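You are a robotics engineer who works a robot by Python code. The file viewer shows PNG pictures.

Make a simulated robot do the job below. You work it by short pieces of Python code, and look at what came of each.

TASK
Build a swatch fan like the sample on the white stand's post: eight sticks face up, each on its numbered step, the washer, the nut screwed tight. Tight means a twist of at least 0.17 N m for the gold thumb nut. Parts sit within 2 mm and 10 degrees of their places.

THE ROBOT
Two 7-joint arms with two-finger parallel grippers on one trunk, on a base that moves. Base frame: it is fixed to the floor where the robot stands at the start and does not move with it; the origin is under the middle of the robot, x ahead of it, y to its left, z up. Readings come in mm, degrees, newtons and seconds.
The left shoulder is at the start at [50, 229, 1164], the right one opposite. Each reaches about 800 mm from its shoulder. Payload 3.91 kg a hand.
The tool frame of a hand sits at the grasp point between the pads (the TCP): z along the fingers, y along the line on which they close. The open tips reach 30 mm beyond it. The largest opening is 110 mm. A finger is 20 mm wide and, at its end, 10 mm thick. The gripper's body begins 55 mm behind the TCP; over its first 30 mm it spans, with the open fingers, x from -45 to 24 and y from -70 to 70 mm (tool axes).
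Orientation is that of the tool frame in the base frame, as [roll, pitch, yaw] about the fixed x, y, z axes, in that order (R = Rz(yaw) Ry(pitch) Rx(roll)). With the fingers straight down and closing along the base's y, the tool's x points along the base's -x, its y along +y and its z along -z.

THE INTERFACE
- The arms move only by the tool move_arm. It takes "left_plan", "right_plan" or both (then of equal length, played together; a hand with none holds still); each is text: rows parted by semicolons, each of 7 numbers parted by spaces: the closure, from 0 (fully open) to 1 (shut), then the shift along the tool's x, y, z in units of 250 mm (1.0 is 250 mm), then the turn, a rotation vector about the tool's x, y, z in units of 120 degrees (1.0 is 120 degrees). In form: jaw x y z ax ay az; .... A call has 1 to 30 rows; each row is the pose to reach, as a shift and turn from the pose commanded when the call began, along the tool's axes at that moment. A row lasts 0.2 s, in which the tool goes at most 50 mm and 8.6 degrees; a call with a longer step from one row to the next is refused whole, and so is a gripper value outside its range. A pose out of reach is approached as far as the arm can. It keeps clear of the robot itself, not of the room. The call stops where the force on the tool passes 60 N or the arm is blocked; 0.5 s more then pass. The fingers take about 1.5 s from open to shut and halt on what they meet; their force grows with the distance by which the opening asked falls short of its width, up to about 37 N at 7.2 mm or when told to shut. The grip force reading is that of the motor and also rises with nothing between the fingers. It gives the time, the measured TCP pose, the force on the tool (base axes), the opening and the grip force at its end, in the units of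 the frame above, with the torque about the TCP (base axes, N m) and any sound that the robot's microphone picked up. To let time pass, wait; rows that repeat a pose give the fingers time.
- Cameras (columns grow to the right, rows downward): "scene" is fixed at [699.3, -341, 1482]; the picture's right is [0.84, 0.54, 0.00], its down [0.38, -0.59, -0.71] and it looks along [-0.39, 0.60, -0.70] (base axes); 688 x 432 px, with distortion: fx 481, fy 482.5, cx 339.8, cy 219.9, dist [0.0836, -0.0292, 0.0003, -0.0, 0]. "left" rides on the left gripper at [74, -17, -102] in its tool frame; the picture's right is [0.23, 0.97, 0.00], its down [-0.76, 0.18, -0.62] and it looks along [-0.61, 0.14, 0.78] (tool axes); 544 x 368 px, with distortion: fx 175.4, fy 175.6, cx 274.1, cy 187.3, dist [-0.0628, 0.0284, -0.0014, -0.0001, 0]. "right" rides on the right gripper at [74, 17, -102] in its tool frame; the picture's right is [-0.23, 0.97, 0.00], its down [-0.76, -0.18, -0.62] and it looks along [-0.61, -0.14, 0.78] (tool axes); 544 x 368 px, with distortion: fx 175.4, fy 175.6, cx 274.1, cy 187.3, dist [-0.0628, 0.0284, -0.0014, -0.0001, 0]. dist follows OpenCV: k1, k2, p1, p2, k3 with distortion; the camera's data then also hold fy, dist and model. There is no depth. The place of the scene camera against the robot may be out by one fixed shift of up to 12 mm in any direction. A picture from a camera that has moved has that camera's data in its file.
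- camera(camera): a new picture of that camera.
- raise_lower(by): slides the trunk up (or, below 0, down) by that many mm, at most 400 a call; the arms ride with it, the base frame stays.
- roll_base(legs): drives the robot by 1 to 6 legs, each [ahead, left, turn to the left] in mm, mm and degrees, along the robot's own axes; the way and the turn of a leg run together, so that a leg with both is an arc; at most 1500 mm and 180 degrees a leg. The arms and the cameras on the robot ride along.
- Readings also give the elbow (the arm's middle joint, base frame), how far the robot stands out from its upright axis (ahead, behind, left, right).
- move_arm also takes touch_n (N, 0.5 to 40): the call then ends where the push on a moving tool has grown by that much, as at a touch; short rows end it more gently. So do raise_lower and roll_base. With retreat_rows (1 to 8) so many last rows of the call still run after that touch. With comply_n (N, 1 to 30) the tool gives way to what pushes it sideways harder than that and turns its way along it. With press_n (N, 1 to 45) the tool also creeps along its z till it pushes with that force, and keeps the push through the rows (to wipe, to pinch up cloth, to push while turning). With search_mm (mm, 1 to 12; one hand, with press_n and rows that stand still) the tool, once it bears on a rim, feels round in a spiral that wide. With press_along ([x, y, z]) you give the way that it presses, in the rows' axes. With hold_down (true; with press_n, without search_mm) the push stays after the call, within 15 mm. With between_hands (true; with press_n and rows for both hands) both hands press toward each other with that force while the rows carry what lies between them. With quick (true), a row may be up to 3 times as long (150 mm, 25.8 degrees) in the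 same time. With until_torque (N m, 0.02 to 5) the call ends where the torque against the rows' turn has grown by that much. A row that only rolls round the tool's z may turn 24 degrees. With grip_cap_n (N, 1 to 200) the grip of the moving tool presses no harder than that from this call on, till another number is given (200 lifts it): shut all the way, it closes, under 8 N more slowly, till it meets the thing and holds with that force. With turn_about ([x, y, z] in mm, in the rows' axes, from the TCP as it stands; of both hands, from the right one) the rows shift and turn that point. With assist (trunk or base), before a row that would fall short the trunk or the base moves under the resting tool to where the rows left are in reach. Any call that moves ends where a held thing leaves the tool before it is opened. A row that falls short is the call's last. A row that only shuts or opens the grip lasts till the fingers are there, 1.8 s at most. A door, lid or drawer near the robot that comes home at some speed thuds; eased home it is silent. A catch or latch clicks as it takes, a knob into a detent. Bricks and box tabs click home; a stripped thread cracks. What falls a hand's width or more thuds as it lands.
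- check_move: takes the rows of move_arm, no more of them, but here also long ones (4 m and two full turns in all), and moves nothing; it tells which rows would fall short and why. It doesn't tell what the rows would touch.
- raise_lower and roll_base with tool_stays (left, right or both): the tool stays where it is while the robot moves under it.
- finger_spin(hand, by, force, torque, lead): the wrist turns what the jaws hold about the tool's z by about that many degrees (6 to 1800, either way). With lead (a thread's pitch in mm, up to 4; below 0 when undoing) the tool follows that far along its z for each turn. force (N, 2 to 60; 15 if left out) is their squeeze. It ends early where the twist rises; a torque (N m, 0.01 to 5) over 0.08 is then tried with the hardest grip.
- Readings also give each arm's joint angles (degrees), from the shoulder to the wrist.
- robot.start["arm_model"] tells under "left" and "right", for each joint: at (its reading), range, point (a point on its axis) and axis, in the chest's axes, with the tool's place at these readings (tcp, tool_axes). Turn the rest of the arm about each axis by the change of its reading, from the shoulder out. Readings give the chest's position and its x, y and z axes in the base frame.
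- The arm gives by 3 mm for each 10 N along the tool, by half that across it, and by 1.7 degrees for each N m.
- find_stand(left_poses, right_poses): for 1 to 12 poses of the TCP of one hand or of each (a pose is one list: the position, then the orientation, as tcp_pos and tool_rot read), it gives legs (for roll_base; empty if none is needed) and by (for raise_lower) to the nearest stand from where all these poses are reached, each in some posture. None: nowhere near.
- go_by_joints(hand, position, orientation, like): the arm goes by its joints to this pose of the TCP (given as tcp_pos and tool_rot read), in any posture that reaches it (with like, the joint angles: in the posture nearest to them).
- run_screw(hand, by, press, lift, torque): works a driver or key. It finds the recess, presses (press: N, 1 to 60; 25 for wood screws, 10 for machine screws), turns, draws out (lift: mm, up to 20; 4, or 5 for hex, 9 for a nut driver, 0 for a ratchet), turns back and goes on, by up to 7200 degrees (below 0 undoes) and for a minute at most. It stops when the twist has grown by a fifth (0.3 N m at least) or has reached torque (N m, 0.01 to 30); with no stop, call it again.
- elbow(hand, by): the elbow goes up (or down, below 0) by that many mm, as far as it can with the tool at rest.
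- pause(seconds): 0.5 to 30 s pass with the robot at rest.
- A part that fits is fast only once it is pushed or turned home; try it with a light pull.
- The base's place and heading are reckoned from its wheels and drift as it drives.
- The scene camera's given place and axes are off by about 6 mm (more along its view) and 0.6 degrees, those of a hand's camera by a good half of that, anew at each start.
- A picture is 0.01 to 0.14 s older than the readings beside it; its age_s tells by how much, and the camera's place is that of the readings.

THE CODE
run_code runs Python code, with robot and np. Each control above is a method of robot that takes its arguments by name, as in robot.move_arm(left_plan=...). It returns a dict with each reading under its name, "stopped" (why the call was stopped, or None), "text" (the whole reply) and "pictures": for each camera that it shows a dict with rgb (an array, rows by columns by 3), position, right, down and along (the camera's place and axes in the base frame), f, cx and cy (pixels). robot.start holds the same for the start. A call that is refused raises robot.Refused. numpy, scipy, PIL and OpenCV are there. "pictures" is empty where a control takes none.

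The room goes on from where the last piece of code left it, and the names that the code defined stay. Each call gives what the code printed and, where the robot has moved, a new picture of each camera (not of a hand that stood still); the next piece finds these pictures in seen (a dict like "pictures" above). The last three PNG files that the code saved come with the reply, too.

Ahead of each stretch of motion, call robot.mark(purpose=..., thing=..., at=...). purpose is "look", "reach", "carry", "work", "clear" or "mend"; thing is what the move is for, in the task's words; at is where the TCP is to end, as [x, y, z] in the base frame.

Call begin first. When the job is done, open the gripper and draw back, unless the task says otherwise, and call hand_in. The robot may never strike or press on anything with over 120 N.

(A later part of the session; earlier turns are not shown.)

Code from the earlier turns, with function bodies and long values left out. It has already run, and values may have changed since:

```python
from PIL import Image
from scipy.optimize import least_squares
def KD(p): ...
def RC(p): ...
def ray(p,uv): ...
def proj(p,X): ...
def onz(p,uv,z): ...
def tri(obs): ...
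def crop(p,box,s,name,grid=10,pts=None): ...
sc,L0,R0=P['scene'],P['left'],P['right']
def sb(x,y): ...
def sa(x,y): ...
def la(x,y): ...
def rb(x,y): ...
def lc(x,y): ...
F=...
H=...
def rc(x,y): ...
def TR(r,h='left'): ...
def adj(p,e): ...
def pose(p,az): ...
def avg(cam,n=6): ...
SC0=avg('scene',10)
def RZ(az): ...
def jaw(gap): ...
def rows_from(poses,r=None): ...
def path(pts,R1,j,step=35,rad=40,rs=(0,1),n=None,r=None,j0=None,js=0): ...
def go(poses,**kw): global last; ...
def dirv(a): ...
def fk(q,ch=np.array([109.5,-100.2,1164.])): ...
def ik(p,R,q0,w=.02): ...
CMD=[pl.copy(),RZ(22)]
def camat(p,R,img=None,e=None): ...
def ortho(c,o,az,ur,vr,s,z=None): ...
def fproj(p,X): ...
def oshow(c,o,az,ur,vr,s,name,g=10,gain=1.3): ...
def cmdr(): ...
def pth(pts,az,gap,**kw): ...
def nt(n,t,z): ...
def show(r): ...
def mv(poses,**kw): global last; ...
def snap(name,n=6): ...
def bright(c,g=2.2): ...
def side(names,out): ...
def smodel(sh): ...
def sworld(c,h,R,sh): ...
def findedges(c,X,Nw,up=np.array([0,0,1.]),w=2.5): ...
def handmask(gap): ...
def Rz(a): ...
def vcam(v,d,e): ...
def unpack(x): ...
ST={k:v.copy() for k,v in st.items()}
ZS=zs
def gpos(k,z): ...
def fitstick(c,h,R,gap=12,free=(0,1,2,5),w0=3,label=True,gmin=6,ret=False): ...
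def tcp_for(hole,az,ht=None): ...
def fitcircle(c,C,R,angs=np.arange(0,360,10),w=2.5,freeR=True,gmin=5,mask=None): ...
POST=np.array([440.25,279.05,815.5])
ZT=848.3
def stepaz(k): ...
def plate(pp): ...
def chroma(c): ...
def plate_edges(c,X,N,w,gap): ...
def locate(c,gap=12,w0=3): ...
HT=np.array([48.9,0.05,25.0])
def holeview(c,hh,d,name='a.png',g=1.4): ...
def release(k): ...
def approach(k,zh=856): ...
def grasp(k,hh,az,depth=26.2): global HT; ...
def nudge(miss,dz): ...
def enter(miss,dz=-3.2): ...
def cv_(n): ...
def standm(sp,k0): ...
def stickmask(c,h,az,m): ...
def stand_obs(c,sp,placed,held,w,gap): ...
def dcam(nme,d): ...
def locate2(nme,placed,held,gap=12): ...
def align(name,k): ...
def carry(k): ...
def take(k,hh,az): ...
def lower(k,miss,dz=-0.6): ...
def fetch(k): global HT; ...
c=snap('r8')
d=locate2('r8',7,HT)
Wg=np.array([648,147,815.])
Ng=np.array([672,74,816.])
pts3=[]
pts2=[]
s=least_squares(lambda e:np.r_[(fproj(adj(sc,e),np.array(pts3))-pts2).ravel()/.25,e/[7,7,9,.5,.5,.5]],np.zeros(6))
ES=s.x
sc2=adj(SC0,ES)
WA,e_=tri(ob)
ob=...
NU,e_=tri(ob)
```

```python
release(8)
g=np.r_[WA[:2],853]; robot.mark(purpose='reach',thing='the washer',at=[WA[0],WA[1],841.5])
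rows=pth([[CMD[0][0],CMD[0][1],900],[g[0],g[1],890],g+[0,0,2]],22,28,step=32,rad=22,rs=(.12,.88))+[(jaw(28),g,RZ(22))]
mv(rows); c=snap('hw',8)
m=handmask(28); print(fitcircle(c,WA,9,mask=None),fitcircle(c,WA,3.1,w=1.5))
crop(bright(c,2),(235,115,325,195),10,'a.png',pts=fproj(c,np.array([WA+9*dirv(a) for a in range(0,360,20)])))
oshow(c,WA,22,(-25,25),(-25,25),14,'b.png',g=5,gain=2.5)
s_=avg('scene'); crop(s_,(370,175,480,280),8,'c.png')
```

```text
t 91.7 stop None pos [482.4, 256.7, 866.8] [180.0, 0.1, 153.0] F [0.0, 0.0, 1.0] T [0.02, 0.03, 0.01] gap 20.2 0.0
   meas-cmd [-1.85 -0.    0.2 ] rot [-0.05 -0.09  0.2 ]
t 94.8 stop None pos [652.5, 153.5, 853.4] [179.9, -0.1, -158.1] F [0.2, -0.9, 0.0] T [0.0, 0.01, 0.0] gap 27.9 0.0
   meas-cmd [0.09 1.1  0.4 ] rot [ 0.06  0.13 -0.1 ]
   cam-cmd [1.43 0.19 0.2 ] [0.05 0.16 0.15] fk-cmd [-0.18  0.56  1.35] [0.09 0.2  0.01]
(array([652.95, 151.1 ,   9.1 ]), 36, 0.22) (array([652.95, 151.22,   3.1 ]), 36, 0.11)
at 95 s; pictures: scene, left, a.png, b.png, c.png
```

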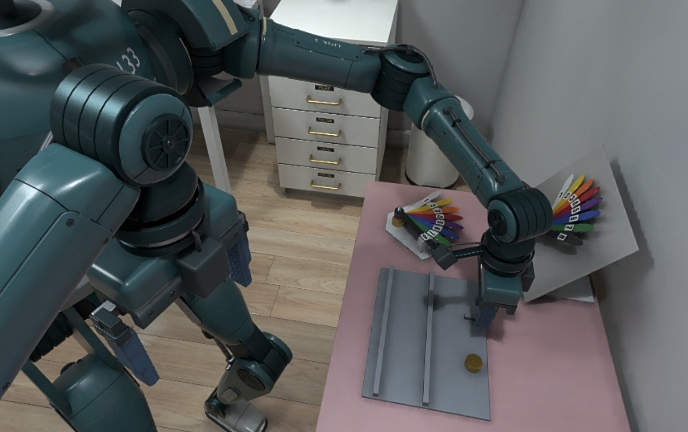

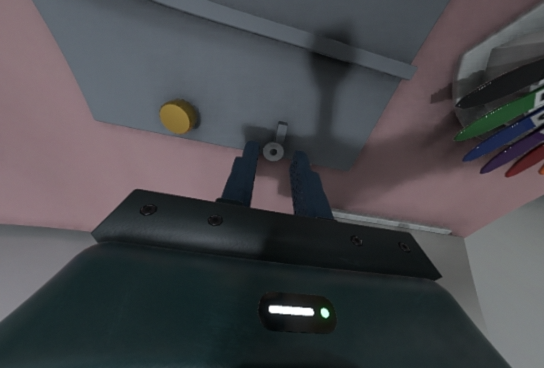

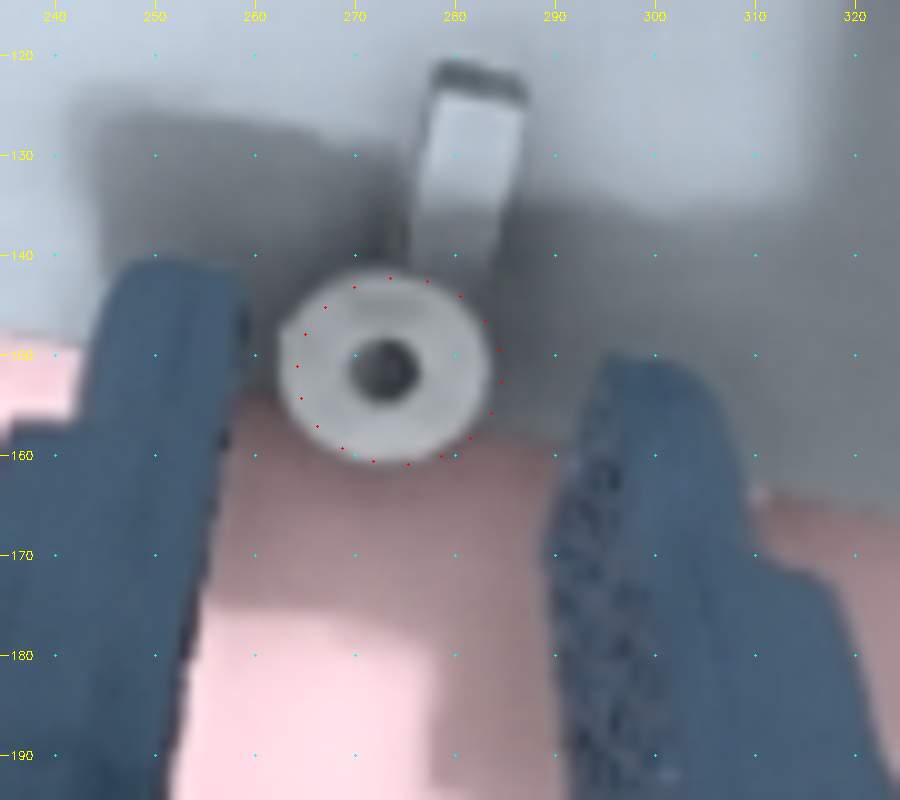

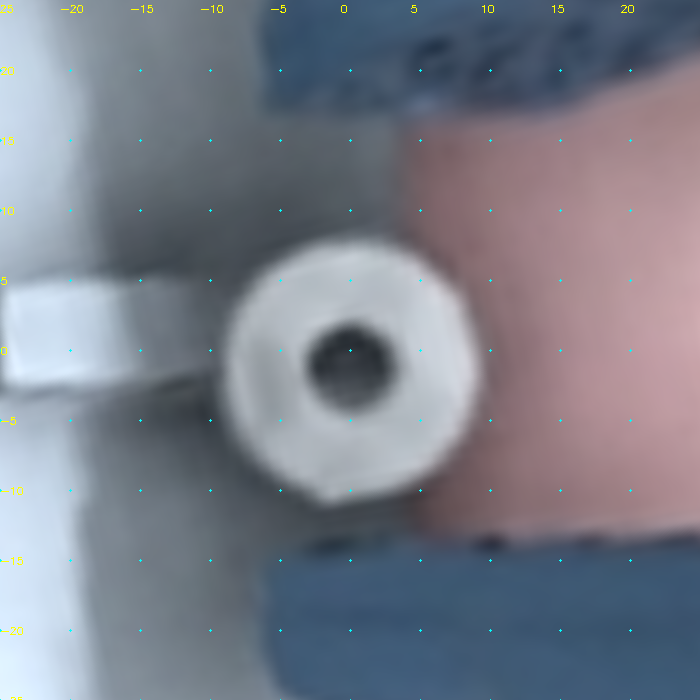

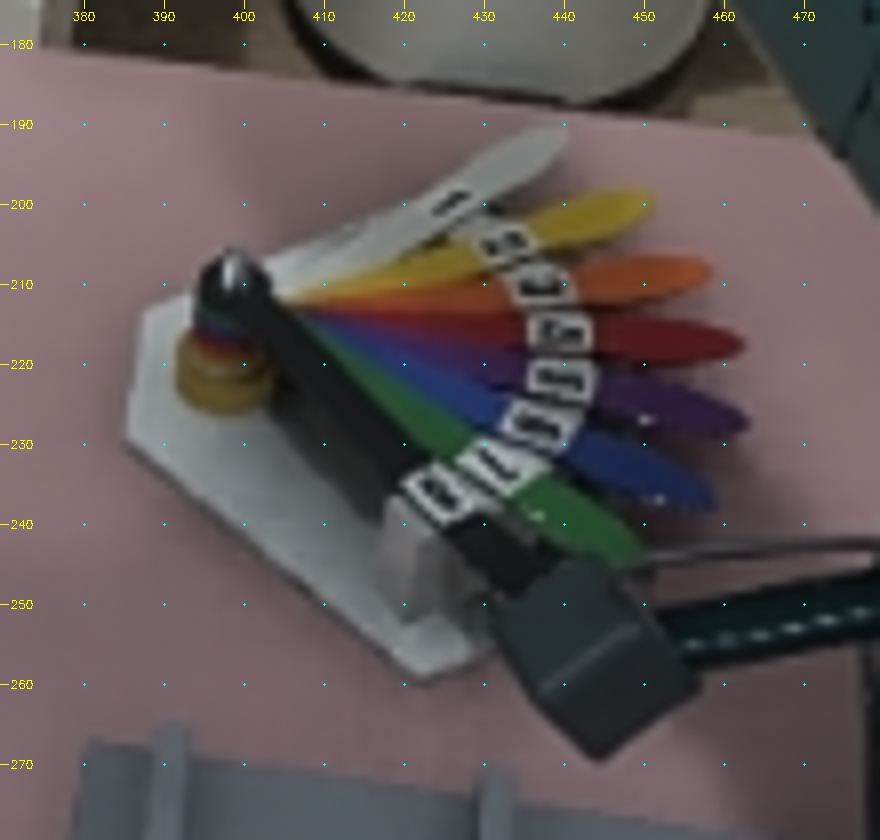

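```python
print(fitcircle(c,NU,12,np.r_[-140:50:8]))
g=np.array([652.8,151.5,841.5])
mv(pth([g],22,28,n=4)+[(1.0,g,RZ(22))],grip_cap_n=12)
c=snap('gw',8); w0=np.r_[g[:2],815.1]
A1=np.r_[-40:85:8,140:265:8]
print(fitcircle(c,w0,9,A1),fitcircle(c,w0,3.1,w=1.5))
crop(bright(c,2),(235,115,325,195),10,'a.png',pts=fproj(c,np.array([w0+9*dirv(a) for a in range(0,360,20)])))
print(fitcircle(c,NU,12,np.r_[-140:50:8]))
oshow(c,NU,22,(-30,25),(-25,30),12,'b.png',g=5,gain=1.8)
```

```text
(array([671.36,  72.51,  11.05]), 24, 0.17)
t 97.0 stop None pos [652.4, 151.1, 842.0] [179.9, -0.1, -158.1] F [0.7, -0.7, 0.7] T [0.02, 0.03, -0.01] gap 17.4 9.9
   meas-cmd [-0.4 -0.4  0.5] rot [ 0.06  0.13 -0.1 ]
   cam-cmd [ 0.74 -0.92  1.1 ] [0.07 0.07 0.04] fk-cmd [-0.55  0.16  1.24] [ 0.13  0.14 -0.04]
(array([652.85, 151.53,   9.03]), 32, 0.35) (array([652.95, 151.69,   3.14]), 36, 0.27)
(array([671.44,  72.67,  11.01]), 24, 0.33)
at 97 s; pictures: scene, left, a.png, b.png
```

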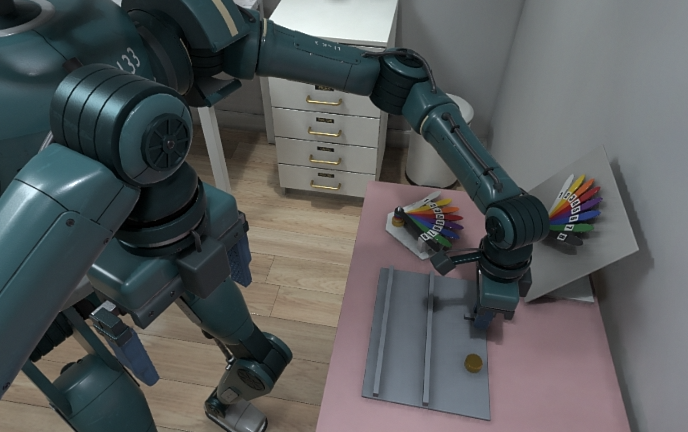

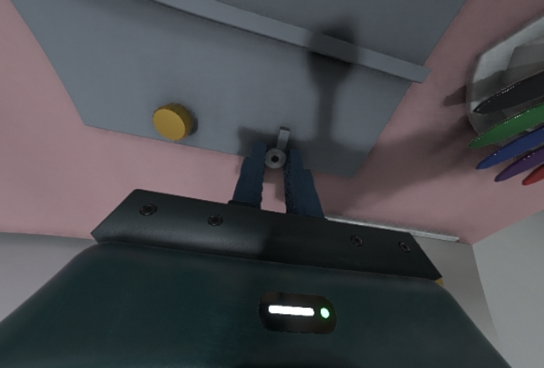

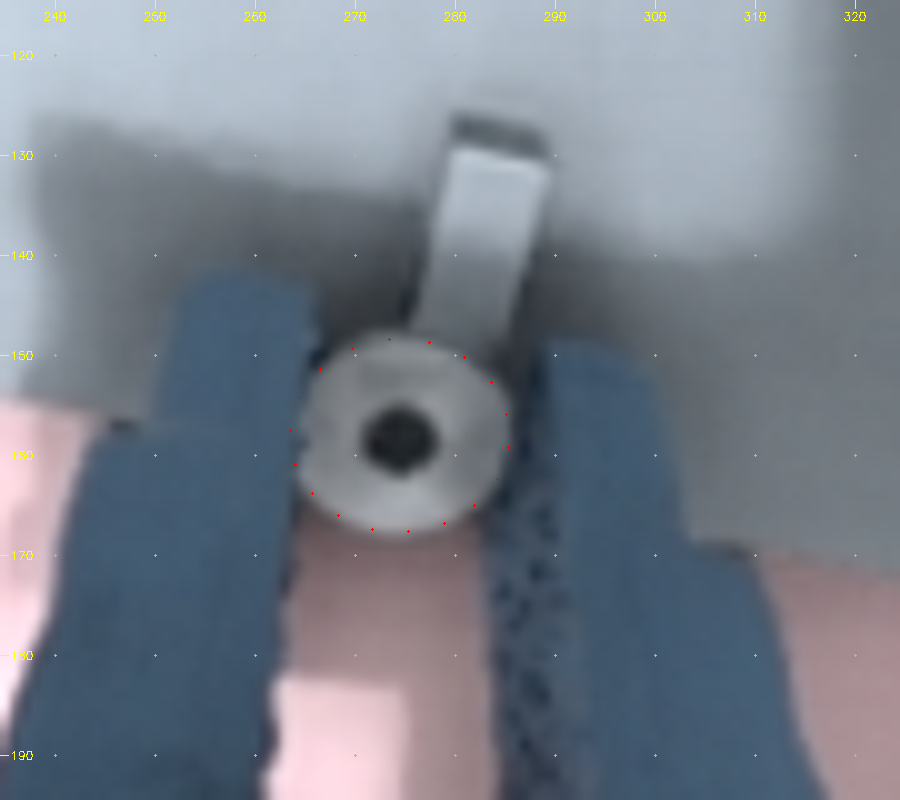

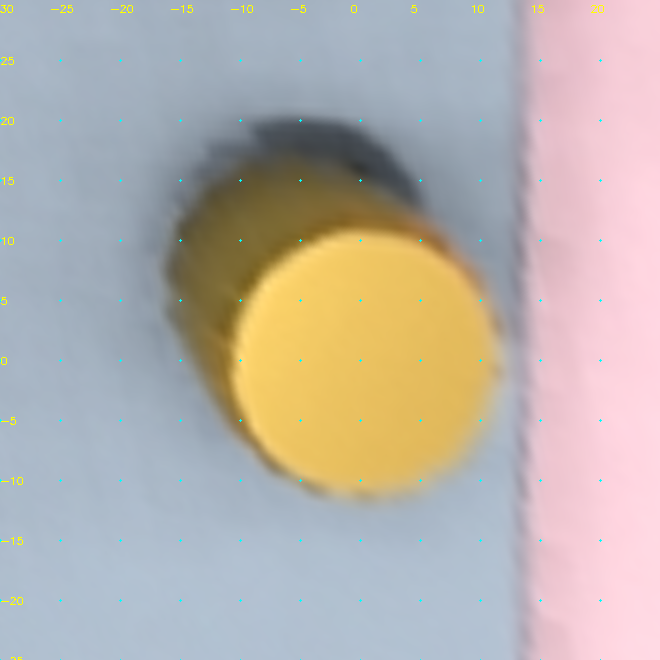

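```python
HW=CMD[1].T@(np.array([652.88,151.58,815.1])-CMD[0]); print(HW)
t=tcp_for(np.array([POST[0]+.4,POST[1]-.4,ZT+5.5]),22,HW)
robot.mark(purpose='carry',thing='the washer',at=[t[0],t[1],869.5])
rows=pth([[CMD[0][0],CMD[0][1],897],[t[0],t[1],902],t+[0,0,3]],22,0,step=30,rad=22)
mv(rows+[(1,t+[0,0,1],RZ(22)),(1,t,RZ(22))])
c=snap('qw',8); d=locate2('qw',8,None,gap=18); w0=CMD[0]+CMD[1]@HW
print(w0,fitcircle(c,w0,9,A1),fitcircle(c,w0,3.1,w=1.5)); print('miss',POST+d[:3]-w0)
cir=np.array([dirv(a) for a in range(0,360,15)])
crop(bright(c,2.2),(250,125,305,180),16,'a.png',grid=0,pts=fproj(c,np.r_[w0+9*cir,POST+d[:3]+[0,0,24]+9*cir,POST+d[:3]+12*cir]))
crop(bright(c,2.2),(250,125,305,180),16,'b.png',grid=0)
crop(avg('scene'),(375,185,425,235),16,'c.png')
```

```text
[-0.1   0.04 26.4 ]
t 100.5 stop None pos [439.7, 278.7, 880.7] [179.9, -0.1, -158.1] F [0.1, 1.3, -0.1] T [0.02, 0.03, -0.02] gap 17.4 9.9
   meas-cmd [-0.87  0.13  0.5 ] rot [ 0.06  0.13 -0.1 ]
   cam-cmd [0.87 0.21 0.4 ] [0.14 0.22 0.17] fk-cmd [-1.18  0.39  1.03] [ 0.14  0.15 -0.06]
   post seems off by [ 0.86 -0.14  0.66 -0.   -0.03  0.22] n 63 med 0.45
[440.65 278.65 853.8 ] (array([440.07, 278.56,   9.59]), 29, 0.56) (array([440.72, 278.6 ,   3.09]), 36, 0.59)
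miss [  0.46   0.26 -37.64]
at 101 s; pictures: scene, left, a.png, b.png, c.png
```

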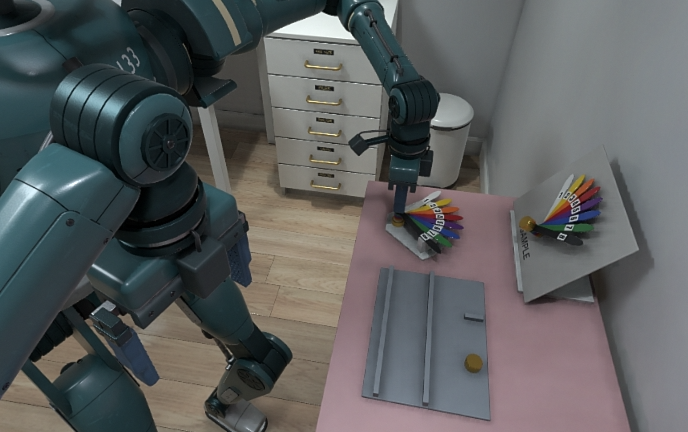

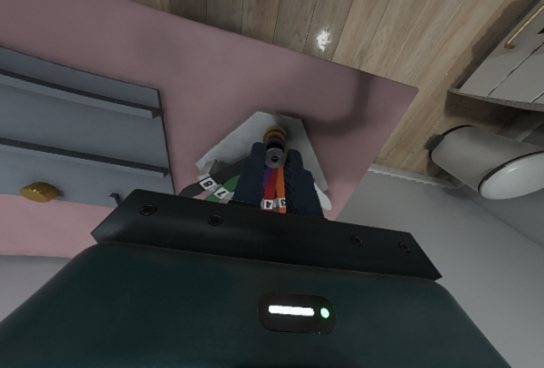

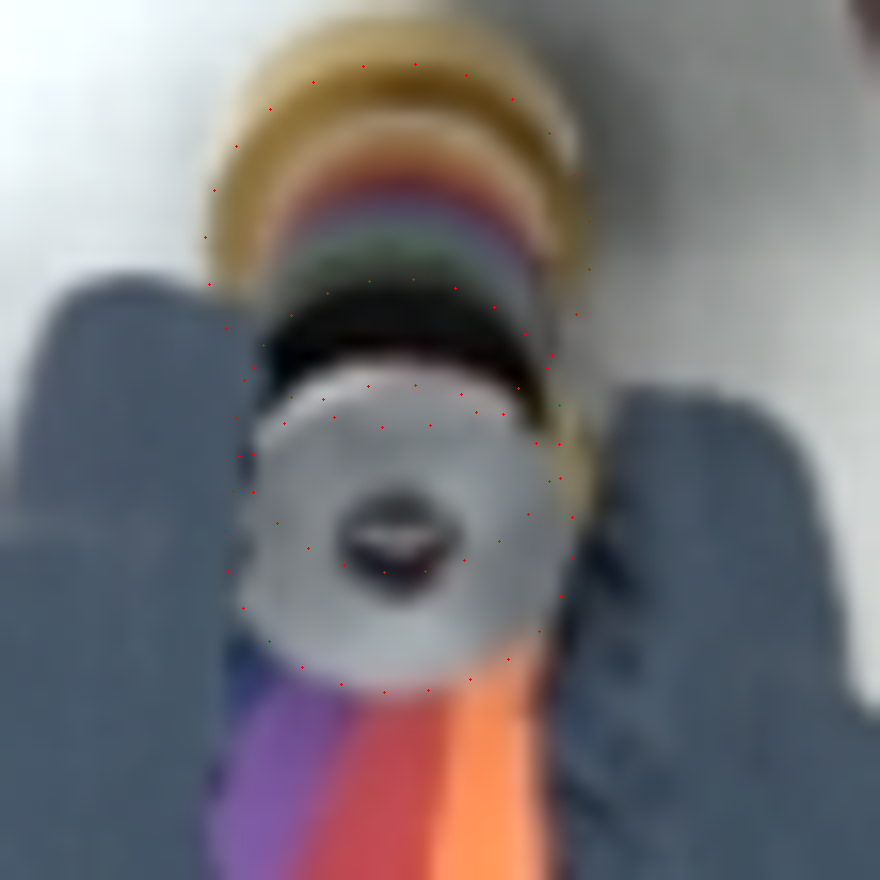

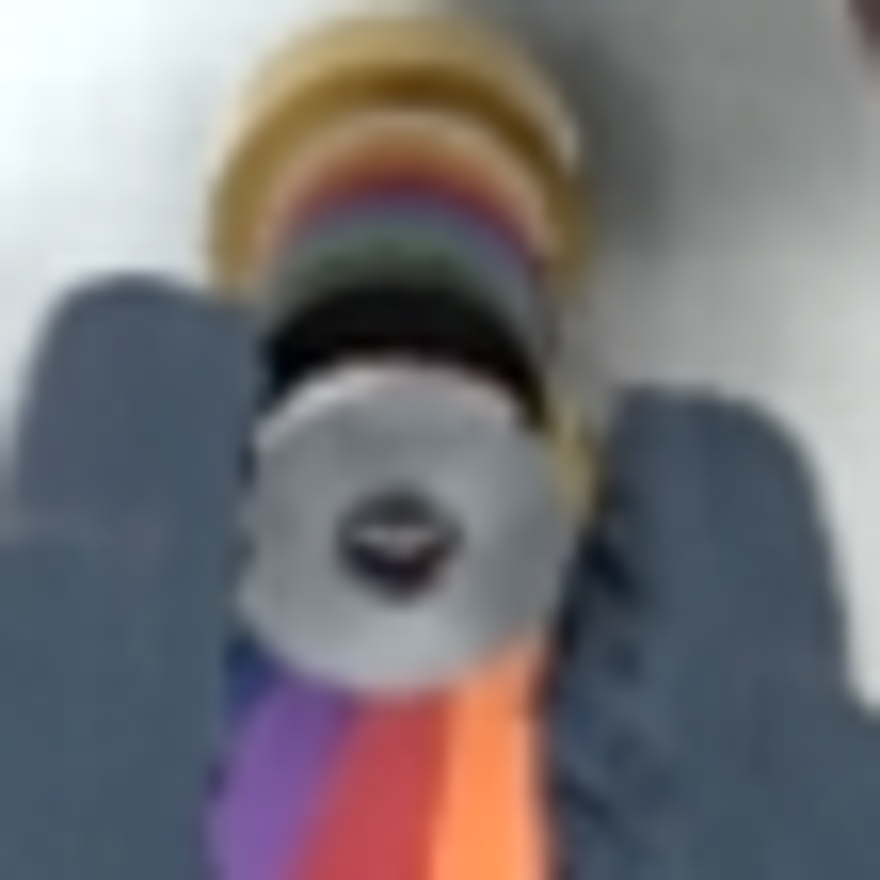

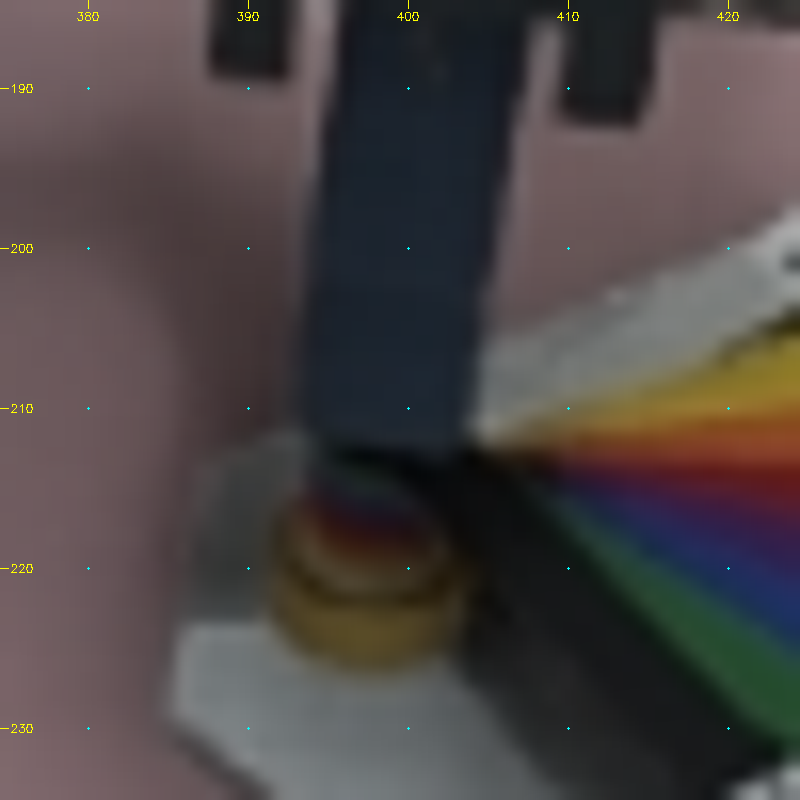

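```python
print('far edge',[onz(c,(250+400/16-.5,125+553/16-.5),z)-2.1*dirv(35) for z in (ZT-.7,ZT,ZT+.7)])
nudge(np.array([.35,.15,0]),-3.0)
def wview(name):
    c=snap(name,8); d=locate2(name,8,None,gap=18); w0=CMD[0]+CMD[1]@HW
    print(w0,fitcircle(c,w0,3.1,w=1.5)); print('miss',POST+d[:3]-w0)
    crop(bright(c,2.2),(258,140,292,174),24,'a.png',grid=0,pts=fproj(c,np.r_[w0+9*cir,np.r_[w0[:2],ZT]+2.1*cir]))
    return c
c=wview('qw2')
```

```text
far edge [array([442.2, 279.8, 847.6]), array([441.87, 279.57, 848.3 ]), array([441.55, 279.34, 849.  ])]
t 101.2 stop None pos [440.8, 278.5, 877.9] [179.9, -0.1, -158.1] F [0.0, 0.2, 0.5] T [-0.02, 0.02, 0.0] gap 17.4 9.9
   meas-cmd [-0.12 -0.22  0.7 ] rot [ 0.06  0.13 -0.1 ]
   cam-cmd [ 0.52  0.56 -0.1 ] [0.07 0.13 0.17] fk-cmd [-1.09  0.51  1.58] [ 0.13  0.2  -0.01]
   post seems off by [ 0.34 -0.36  0.47 -0.   -0.03  0.11] n 67 med 0.41
[441.  278.8 850.8] (array([441.07, 278.73,   3.21]), 36, 0.36)
miss [ -0.41  -0.11 -34.83]
at 101 s; pictures: scene, a.png
```

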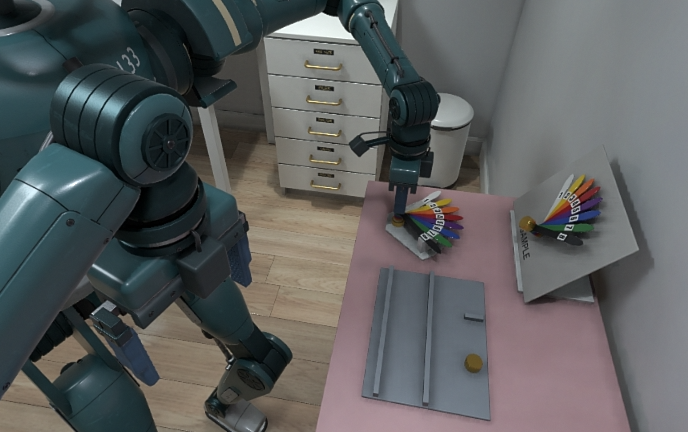

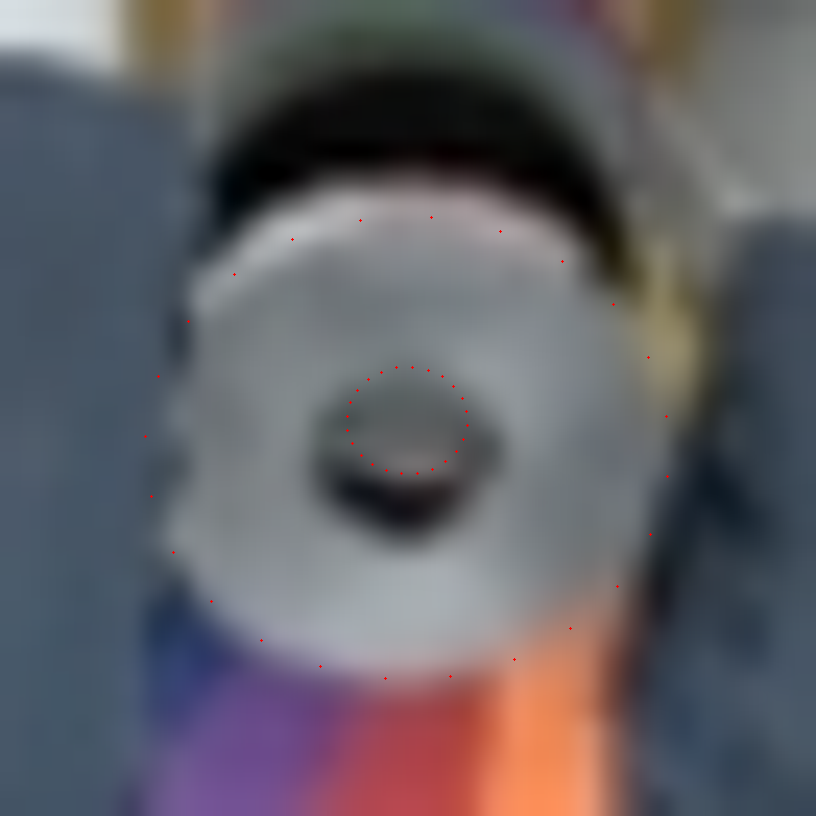

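```python
p=CMD[0].copy()
mv([(1,p-[0,0,z],CMD[1]) for z in (1.5,3.5,6,7.6)],touch_n=4); c=wview('rw')
```

```text
t 102.3 stop None pos [441.0, 278.8, 871.0] [179.9, -0.1, -158.1] F [0.3, -0.1, 0.1] T [-0.02, -0.01, 0.0] gap 17.4 9.6
   meas-cmd [0.08 0.08 1.4 ] rot [ 0.06  0.13 -0.1 ]
   cam-cmd [ 1.22 -0.44  1.8 ] [0.15 0.17 0.17] fk-cmd [-0.06  0.86  2.16] [ 0.21  0.08 -0.03]
   post seems off by [-0.28 -0.34  1.    0.   -0.06  0.17] n 69 med 0.58
[441.  278.8 843.2] (array([440.87, 279.25,   3.63]), 28, 0.63)
miss [ -1.03  -0.09 -26.7 ]
at 102 s; pictures: scene, left, a.png
```

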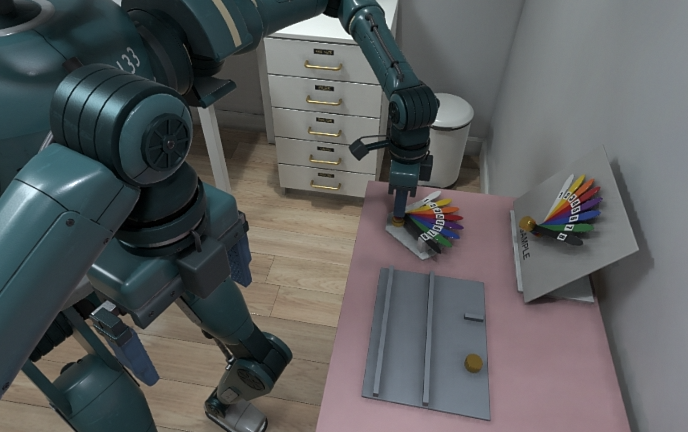

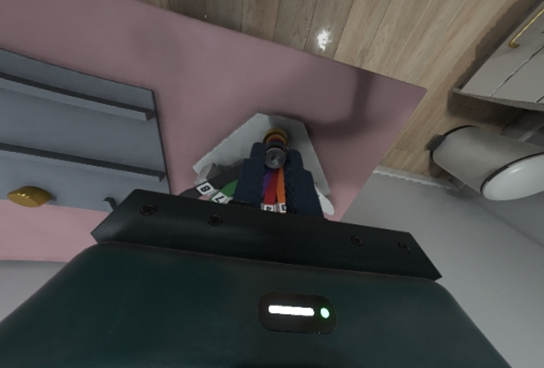

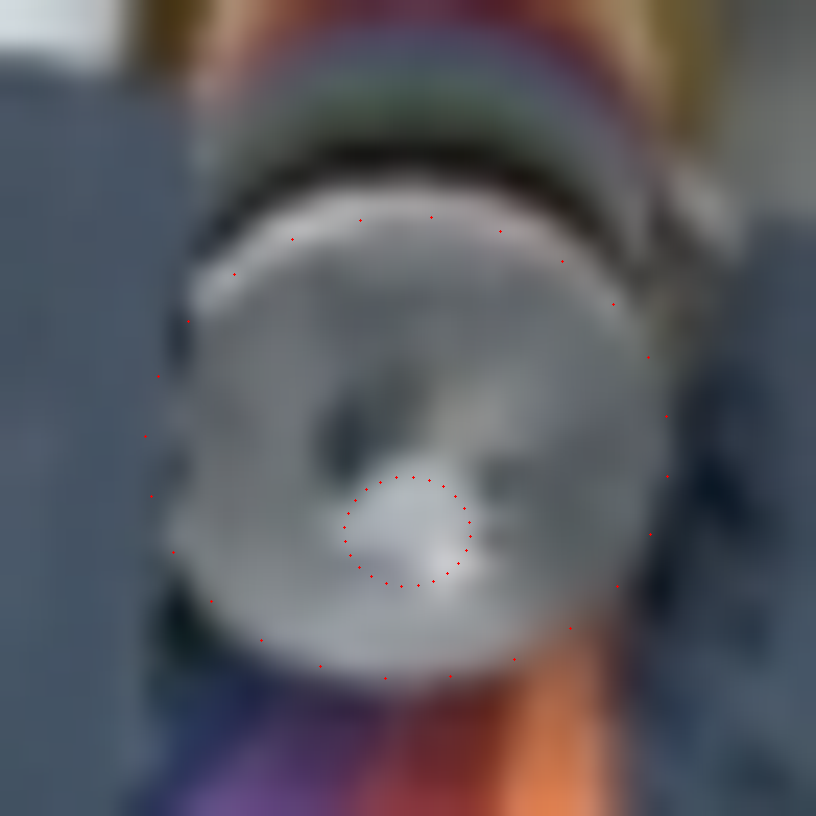

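```python
robot.mark(purpose='clear',thing='the washer',at=CMD[0].tolist())
mv([(jaw(26),CMD[0].copy(),CMD[1])])
NU=np.array([671.4,72.7,819.7]); g=np.r_[NU[:2],836.8]
robot.mark(purpose='reach',thing='the gold thumb nut',at=g.tolist())
rows=pth([[CMD[0][0],CMD[0][1],902],[g[0],g[1],890],g+[0,0,5]],22,36,step=32,rad=22)
mv(rows+[(jaw(36),g+[0,0,1.2],RZ(22)),(jaw(36),g,RZ(22))]); c=snap('hn',8)
print(fitcircle(c,NU,11,w=2))
crop(bright(c,2),(240,130,315,195),12,'a.png',grid=0,pts=fproj(c,np.r_[NU+11*cir,NU-[0,0,15]+12*cir]))
s_=avg('scene'); crop(s_,(370,175,480,280),8,'c.png')
```

```text
t 102.8 stop None pos [441.0, 278.8, 870.9] [179.9, -0.1, -158.1] F [0.5, 0.0, 0.0] T [-0.03, 0.0, 0.03] gap 26.3 0.1
   meas-cmd [0.08 0.08 1.3 ] rot [ 0.06  0.13 -0.1 ]
t 106.7 stop None pos [671.1, 72.9, 836.7] [179.9, -0.1, -158.1] F [0.3, -1.2, 0.3] T [-0.01, 0.01, 0.02] gap 36.3 0.2
   meas-cmd [-0.3  0.2 -0.1] rot [ 0.06  0.13 -0.1 ]
   cam-cmd [0.84 0.28 1.  ] [0.06 0.13 0.09] fk-cmd [-1.12 -0.47  0.78] [ 0.18  0.14 -0.08]
(array([672.  ,  71.84,  11.13]), 29, 0.56)
at 107 s; pictures: scene, left, a.png, c.png
```

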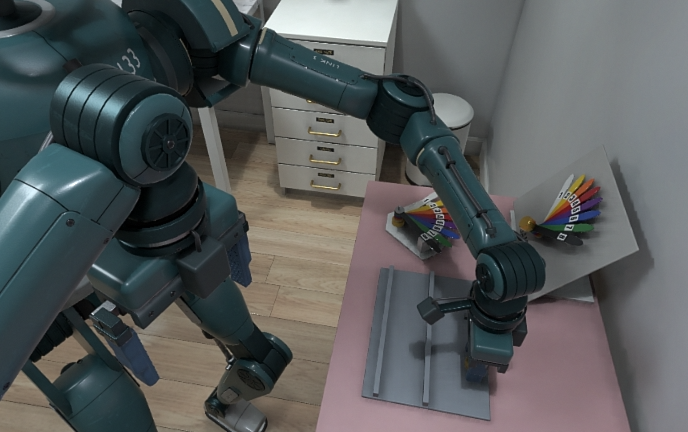

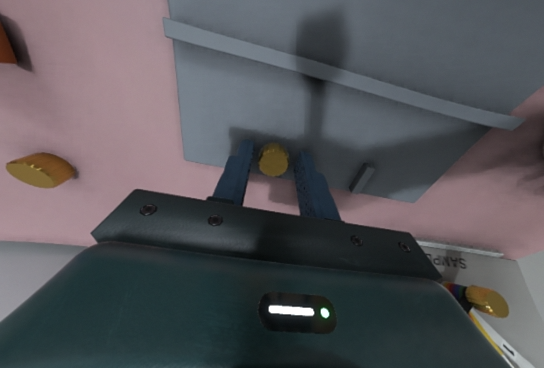

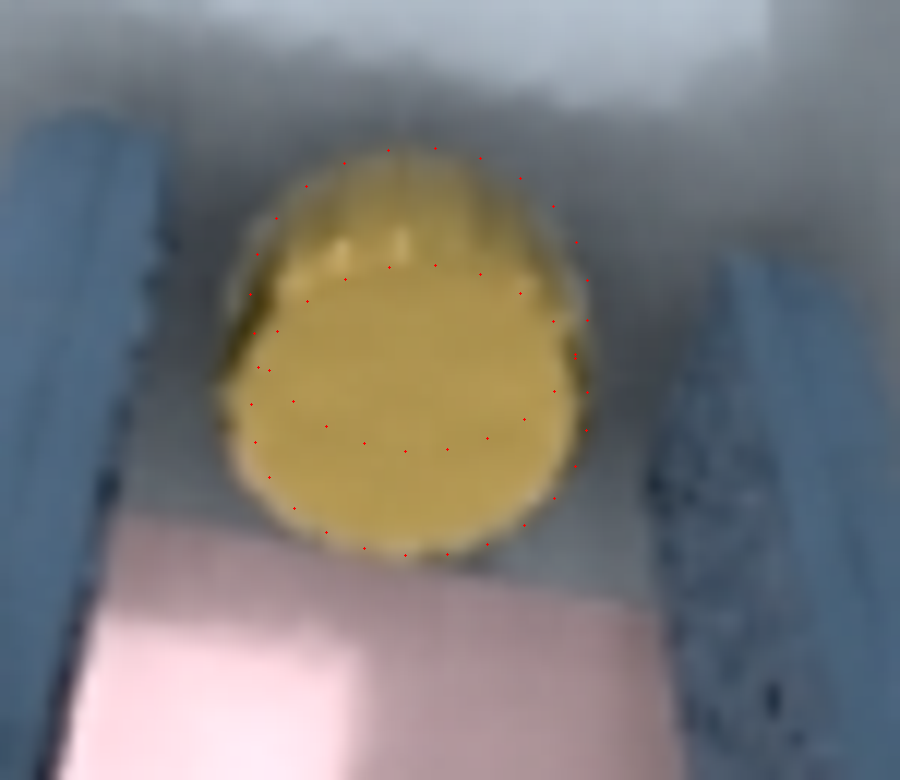

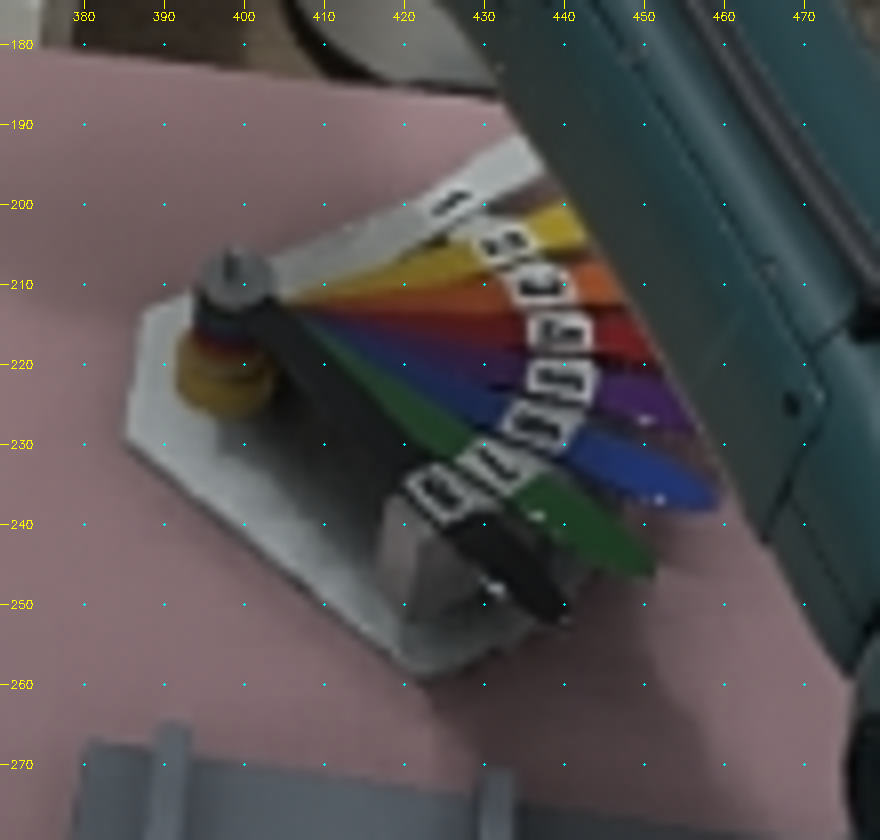

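```python
SCF=s_
g=CMD[0]+[.35,-.55,0]
mv([(1.0,g,RZ(22)),(1.0,g,RZ(22))],grip_cap_n=20); c=snap('gn',8)
x,_,_=fitcircle(c,np.r_[g[:2],NU[2]],11,w=1.5); HN=CMD[1].T@(np.r_[x[:2],NU[2]]-CMD[0]); print(x,HN)
n0=CMD[0]+CMD[1]@HN
crop(bright(c,2),(240,130,315,195),12,'a.png',grid=0,pts=fproj(c,np.r_[n0+11*cir,n0-[0,0,15]+12*cir]))
crop(bright(c,1.5),(0,135,90,205),6,'t0.png',grid=0);crop(bright(c,1.5),(430,265,520,335),6,'t1.png',grid=0);side(['t0.png','t1.png'],'b.png');Image.open('a.png').save('a2.png')
```

```text
t 107.8 stop None pos [671.0, 72.0, 836.3] [179.7, -0.2, -158.1] F [-0.1, 0.5, -0.1] T [0.01, 0.02, 0.0] gap 24.3 17.0
   meas-cmd [-0.75 -0.15 -0.5 ] rot [ 0.2  0.3 -0.1]
   cam-cmd [ 1.09 -0.97  0.1 ] [0.18 0.21 0.19] fk-cmd [-0.65 -0.67  0.92] [ 0.11  0.14 -0.06]
[671.94  72.32  11.16] [-0.24  0.08 17.1 ]
at 108 s; pictures: scene, left, t1.png, b.png, a2.png
```

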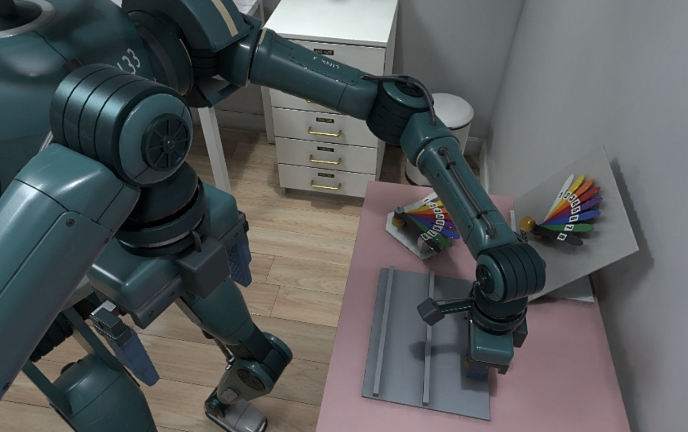

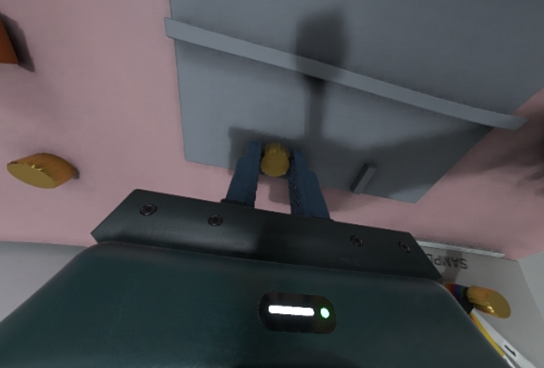

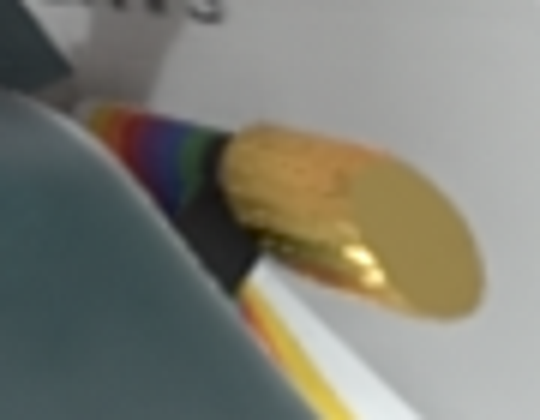

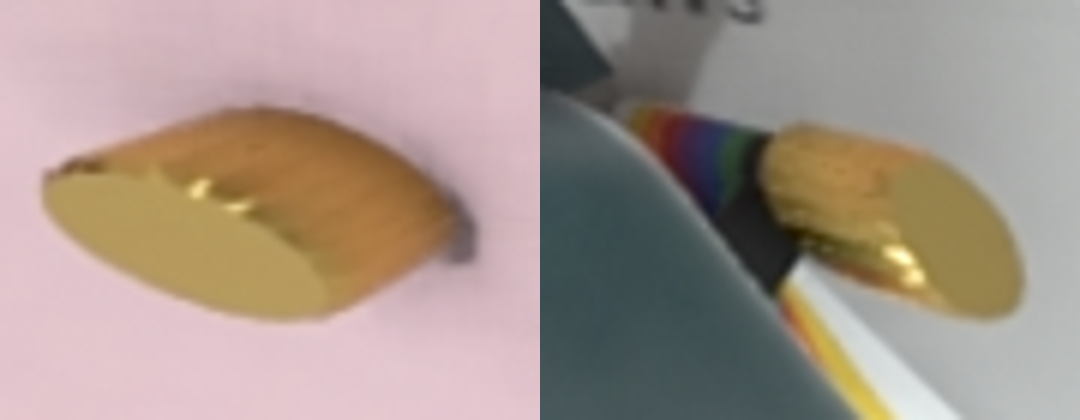

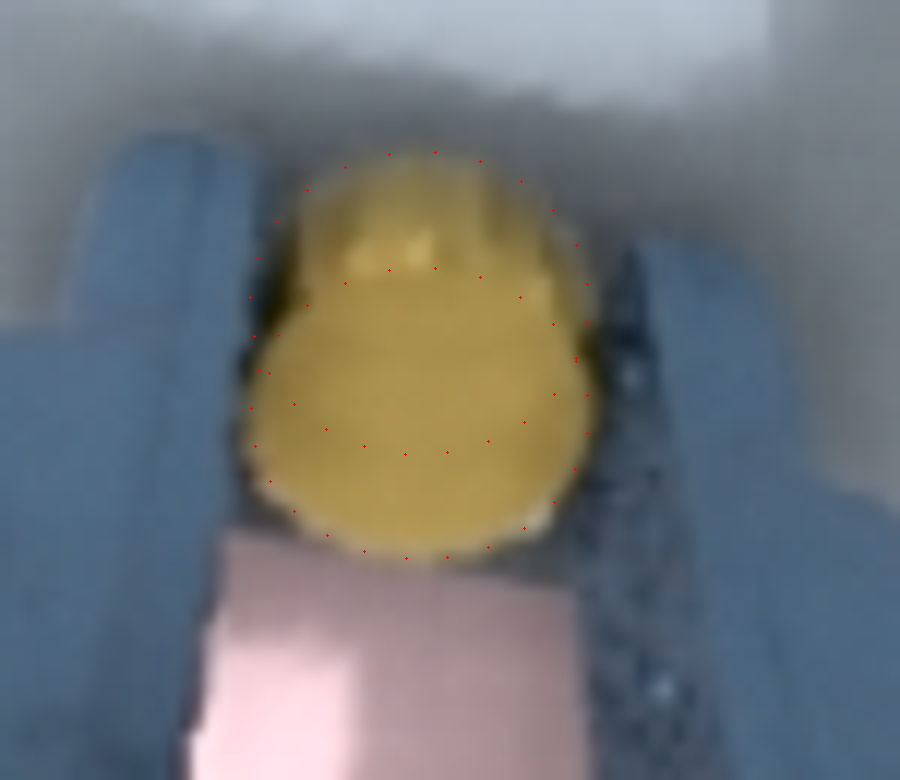

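```python
t=tcp_for([440.65,278.7,0],22,HN); t[2]=884.5
robot.mark(purpose='carry',thing='the gold thumb nut',at=[t[0],t[1],880])
rows=pth([[CMD[0][0],CMD[0][1],897],[t[0],t[1],906],t+[0,0,3]],22,0,step=30,rad=22)
mv(rows+[(1,t+[0,0,1],RZ(22)),(1,t,RZ(22))])
def nview(name,out='a.png'):
    c=snap(name,8); d=locate2(name,8,None,gap=24); n0=CMD[0]+CMD[1]@HN
    print(n0,fitcircle(c,n0,11,w=1.5)); print('miss',POST+d[:3]-n0)
    crop(bright(c,2.2),(245,120,310,190),12,out,grid=0,pts=fproj(c,np.r_[n0+11*cir,POST+d[:3]+12*cir]))
    crop(bright(avg('scene'),1.4),(375,185,425,235),14,'c.png'); return c,d
c,d=nview('qn')
```

```text
t 111.9 stop None pos [439.3, 278.6, 884.4] [179.7, -0.2, -158.1] F [0.2, -0.5, 0.0] T [-0.02, 0.01, -0.01] gap 24.3 17.8
   meas-cmd [-1.16  0.07 -0.1 ] rot [ 0.2  0.3 -0.1]
   cam-cmd [ 0.28  0.05 -0.1 ] [0.05 0.19 0.14] fk-cmd [-0.53 -0.69  0.36] [ 0.12  0.09 -0.02]
   post seems off by [ 0.33  0.36  0.87 -0.01 -0.04  0.18] n 71 med 0.45
[440.65 278.7  867.4 ] (array([440.5 , 278.64,  11.09]), 26, 0.4)
miss [ -0.07   0.71 -51.03]
at 112 s; pictures: scene, left, a.png, c.png
```

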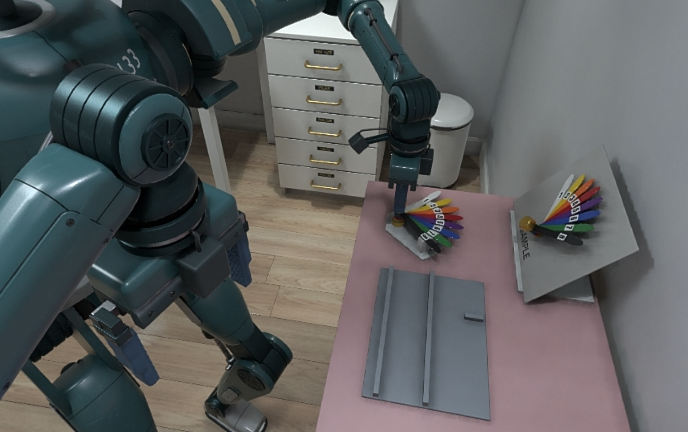

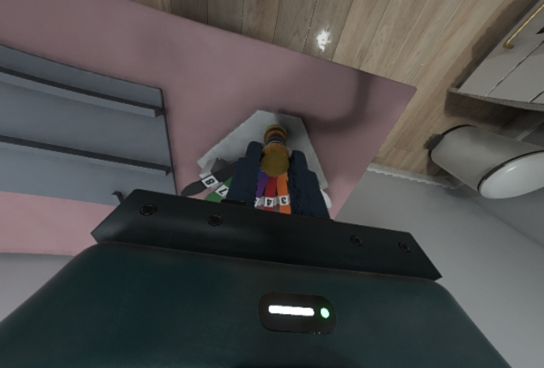

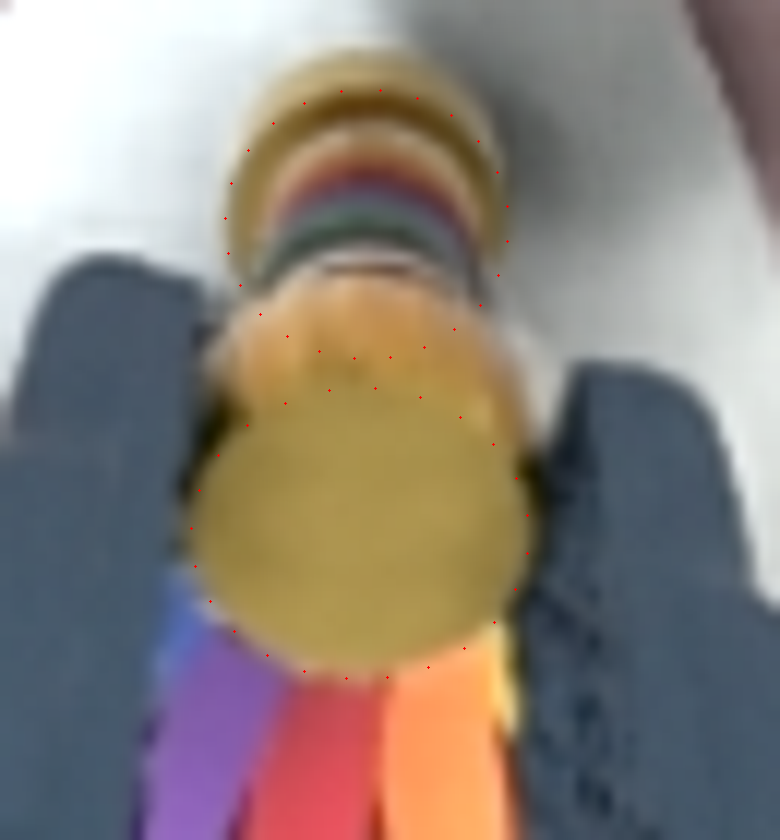

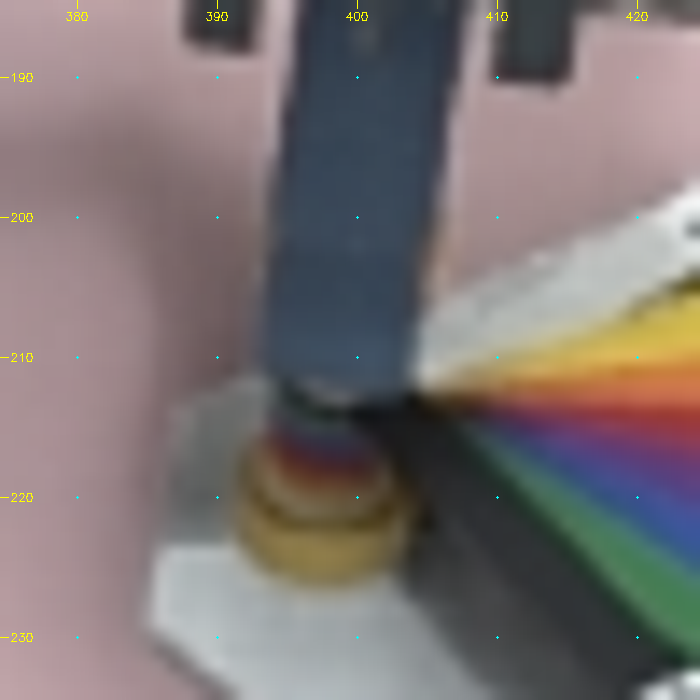

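```python
p=CMD[0]+[0,.4,0]; PN=p.copy()
mv([(1,p-[0,0,z],CMD[1]) for z in np.arange(1,11)*1.0],touch_n=4)
```

```text
t 114.5 stop stopped in row 10 (left hand): the force on the tool changed by as much as was asked; the commanded pose now lies on the row's line, as far along as the tool got pos [440.5, 278.4, 878.1] [179.8, 0.0, -158.0] F [-0.1, 0.0, 0.2] T [0.0, -0.02, 0.02] gap 23.9 17.5
   stopped in row 10 (left hand) the force on the tool changed by as much as was asked; the commanded pose now lies on the row's line, as far along as the tool got
   meas-cmd [ 0.04 -0.53  3.6 ] rot [0.19 0.07 0.  ]
at 114 s; pictures: scene, left
```

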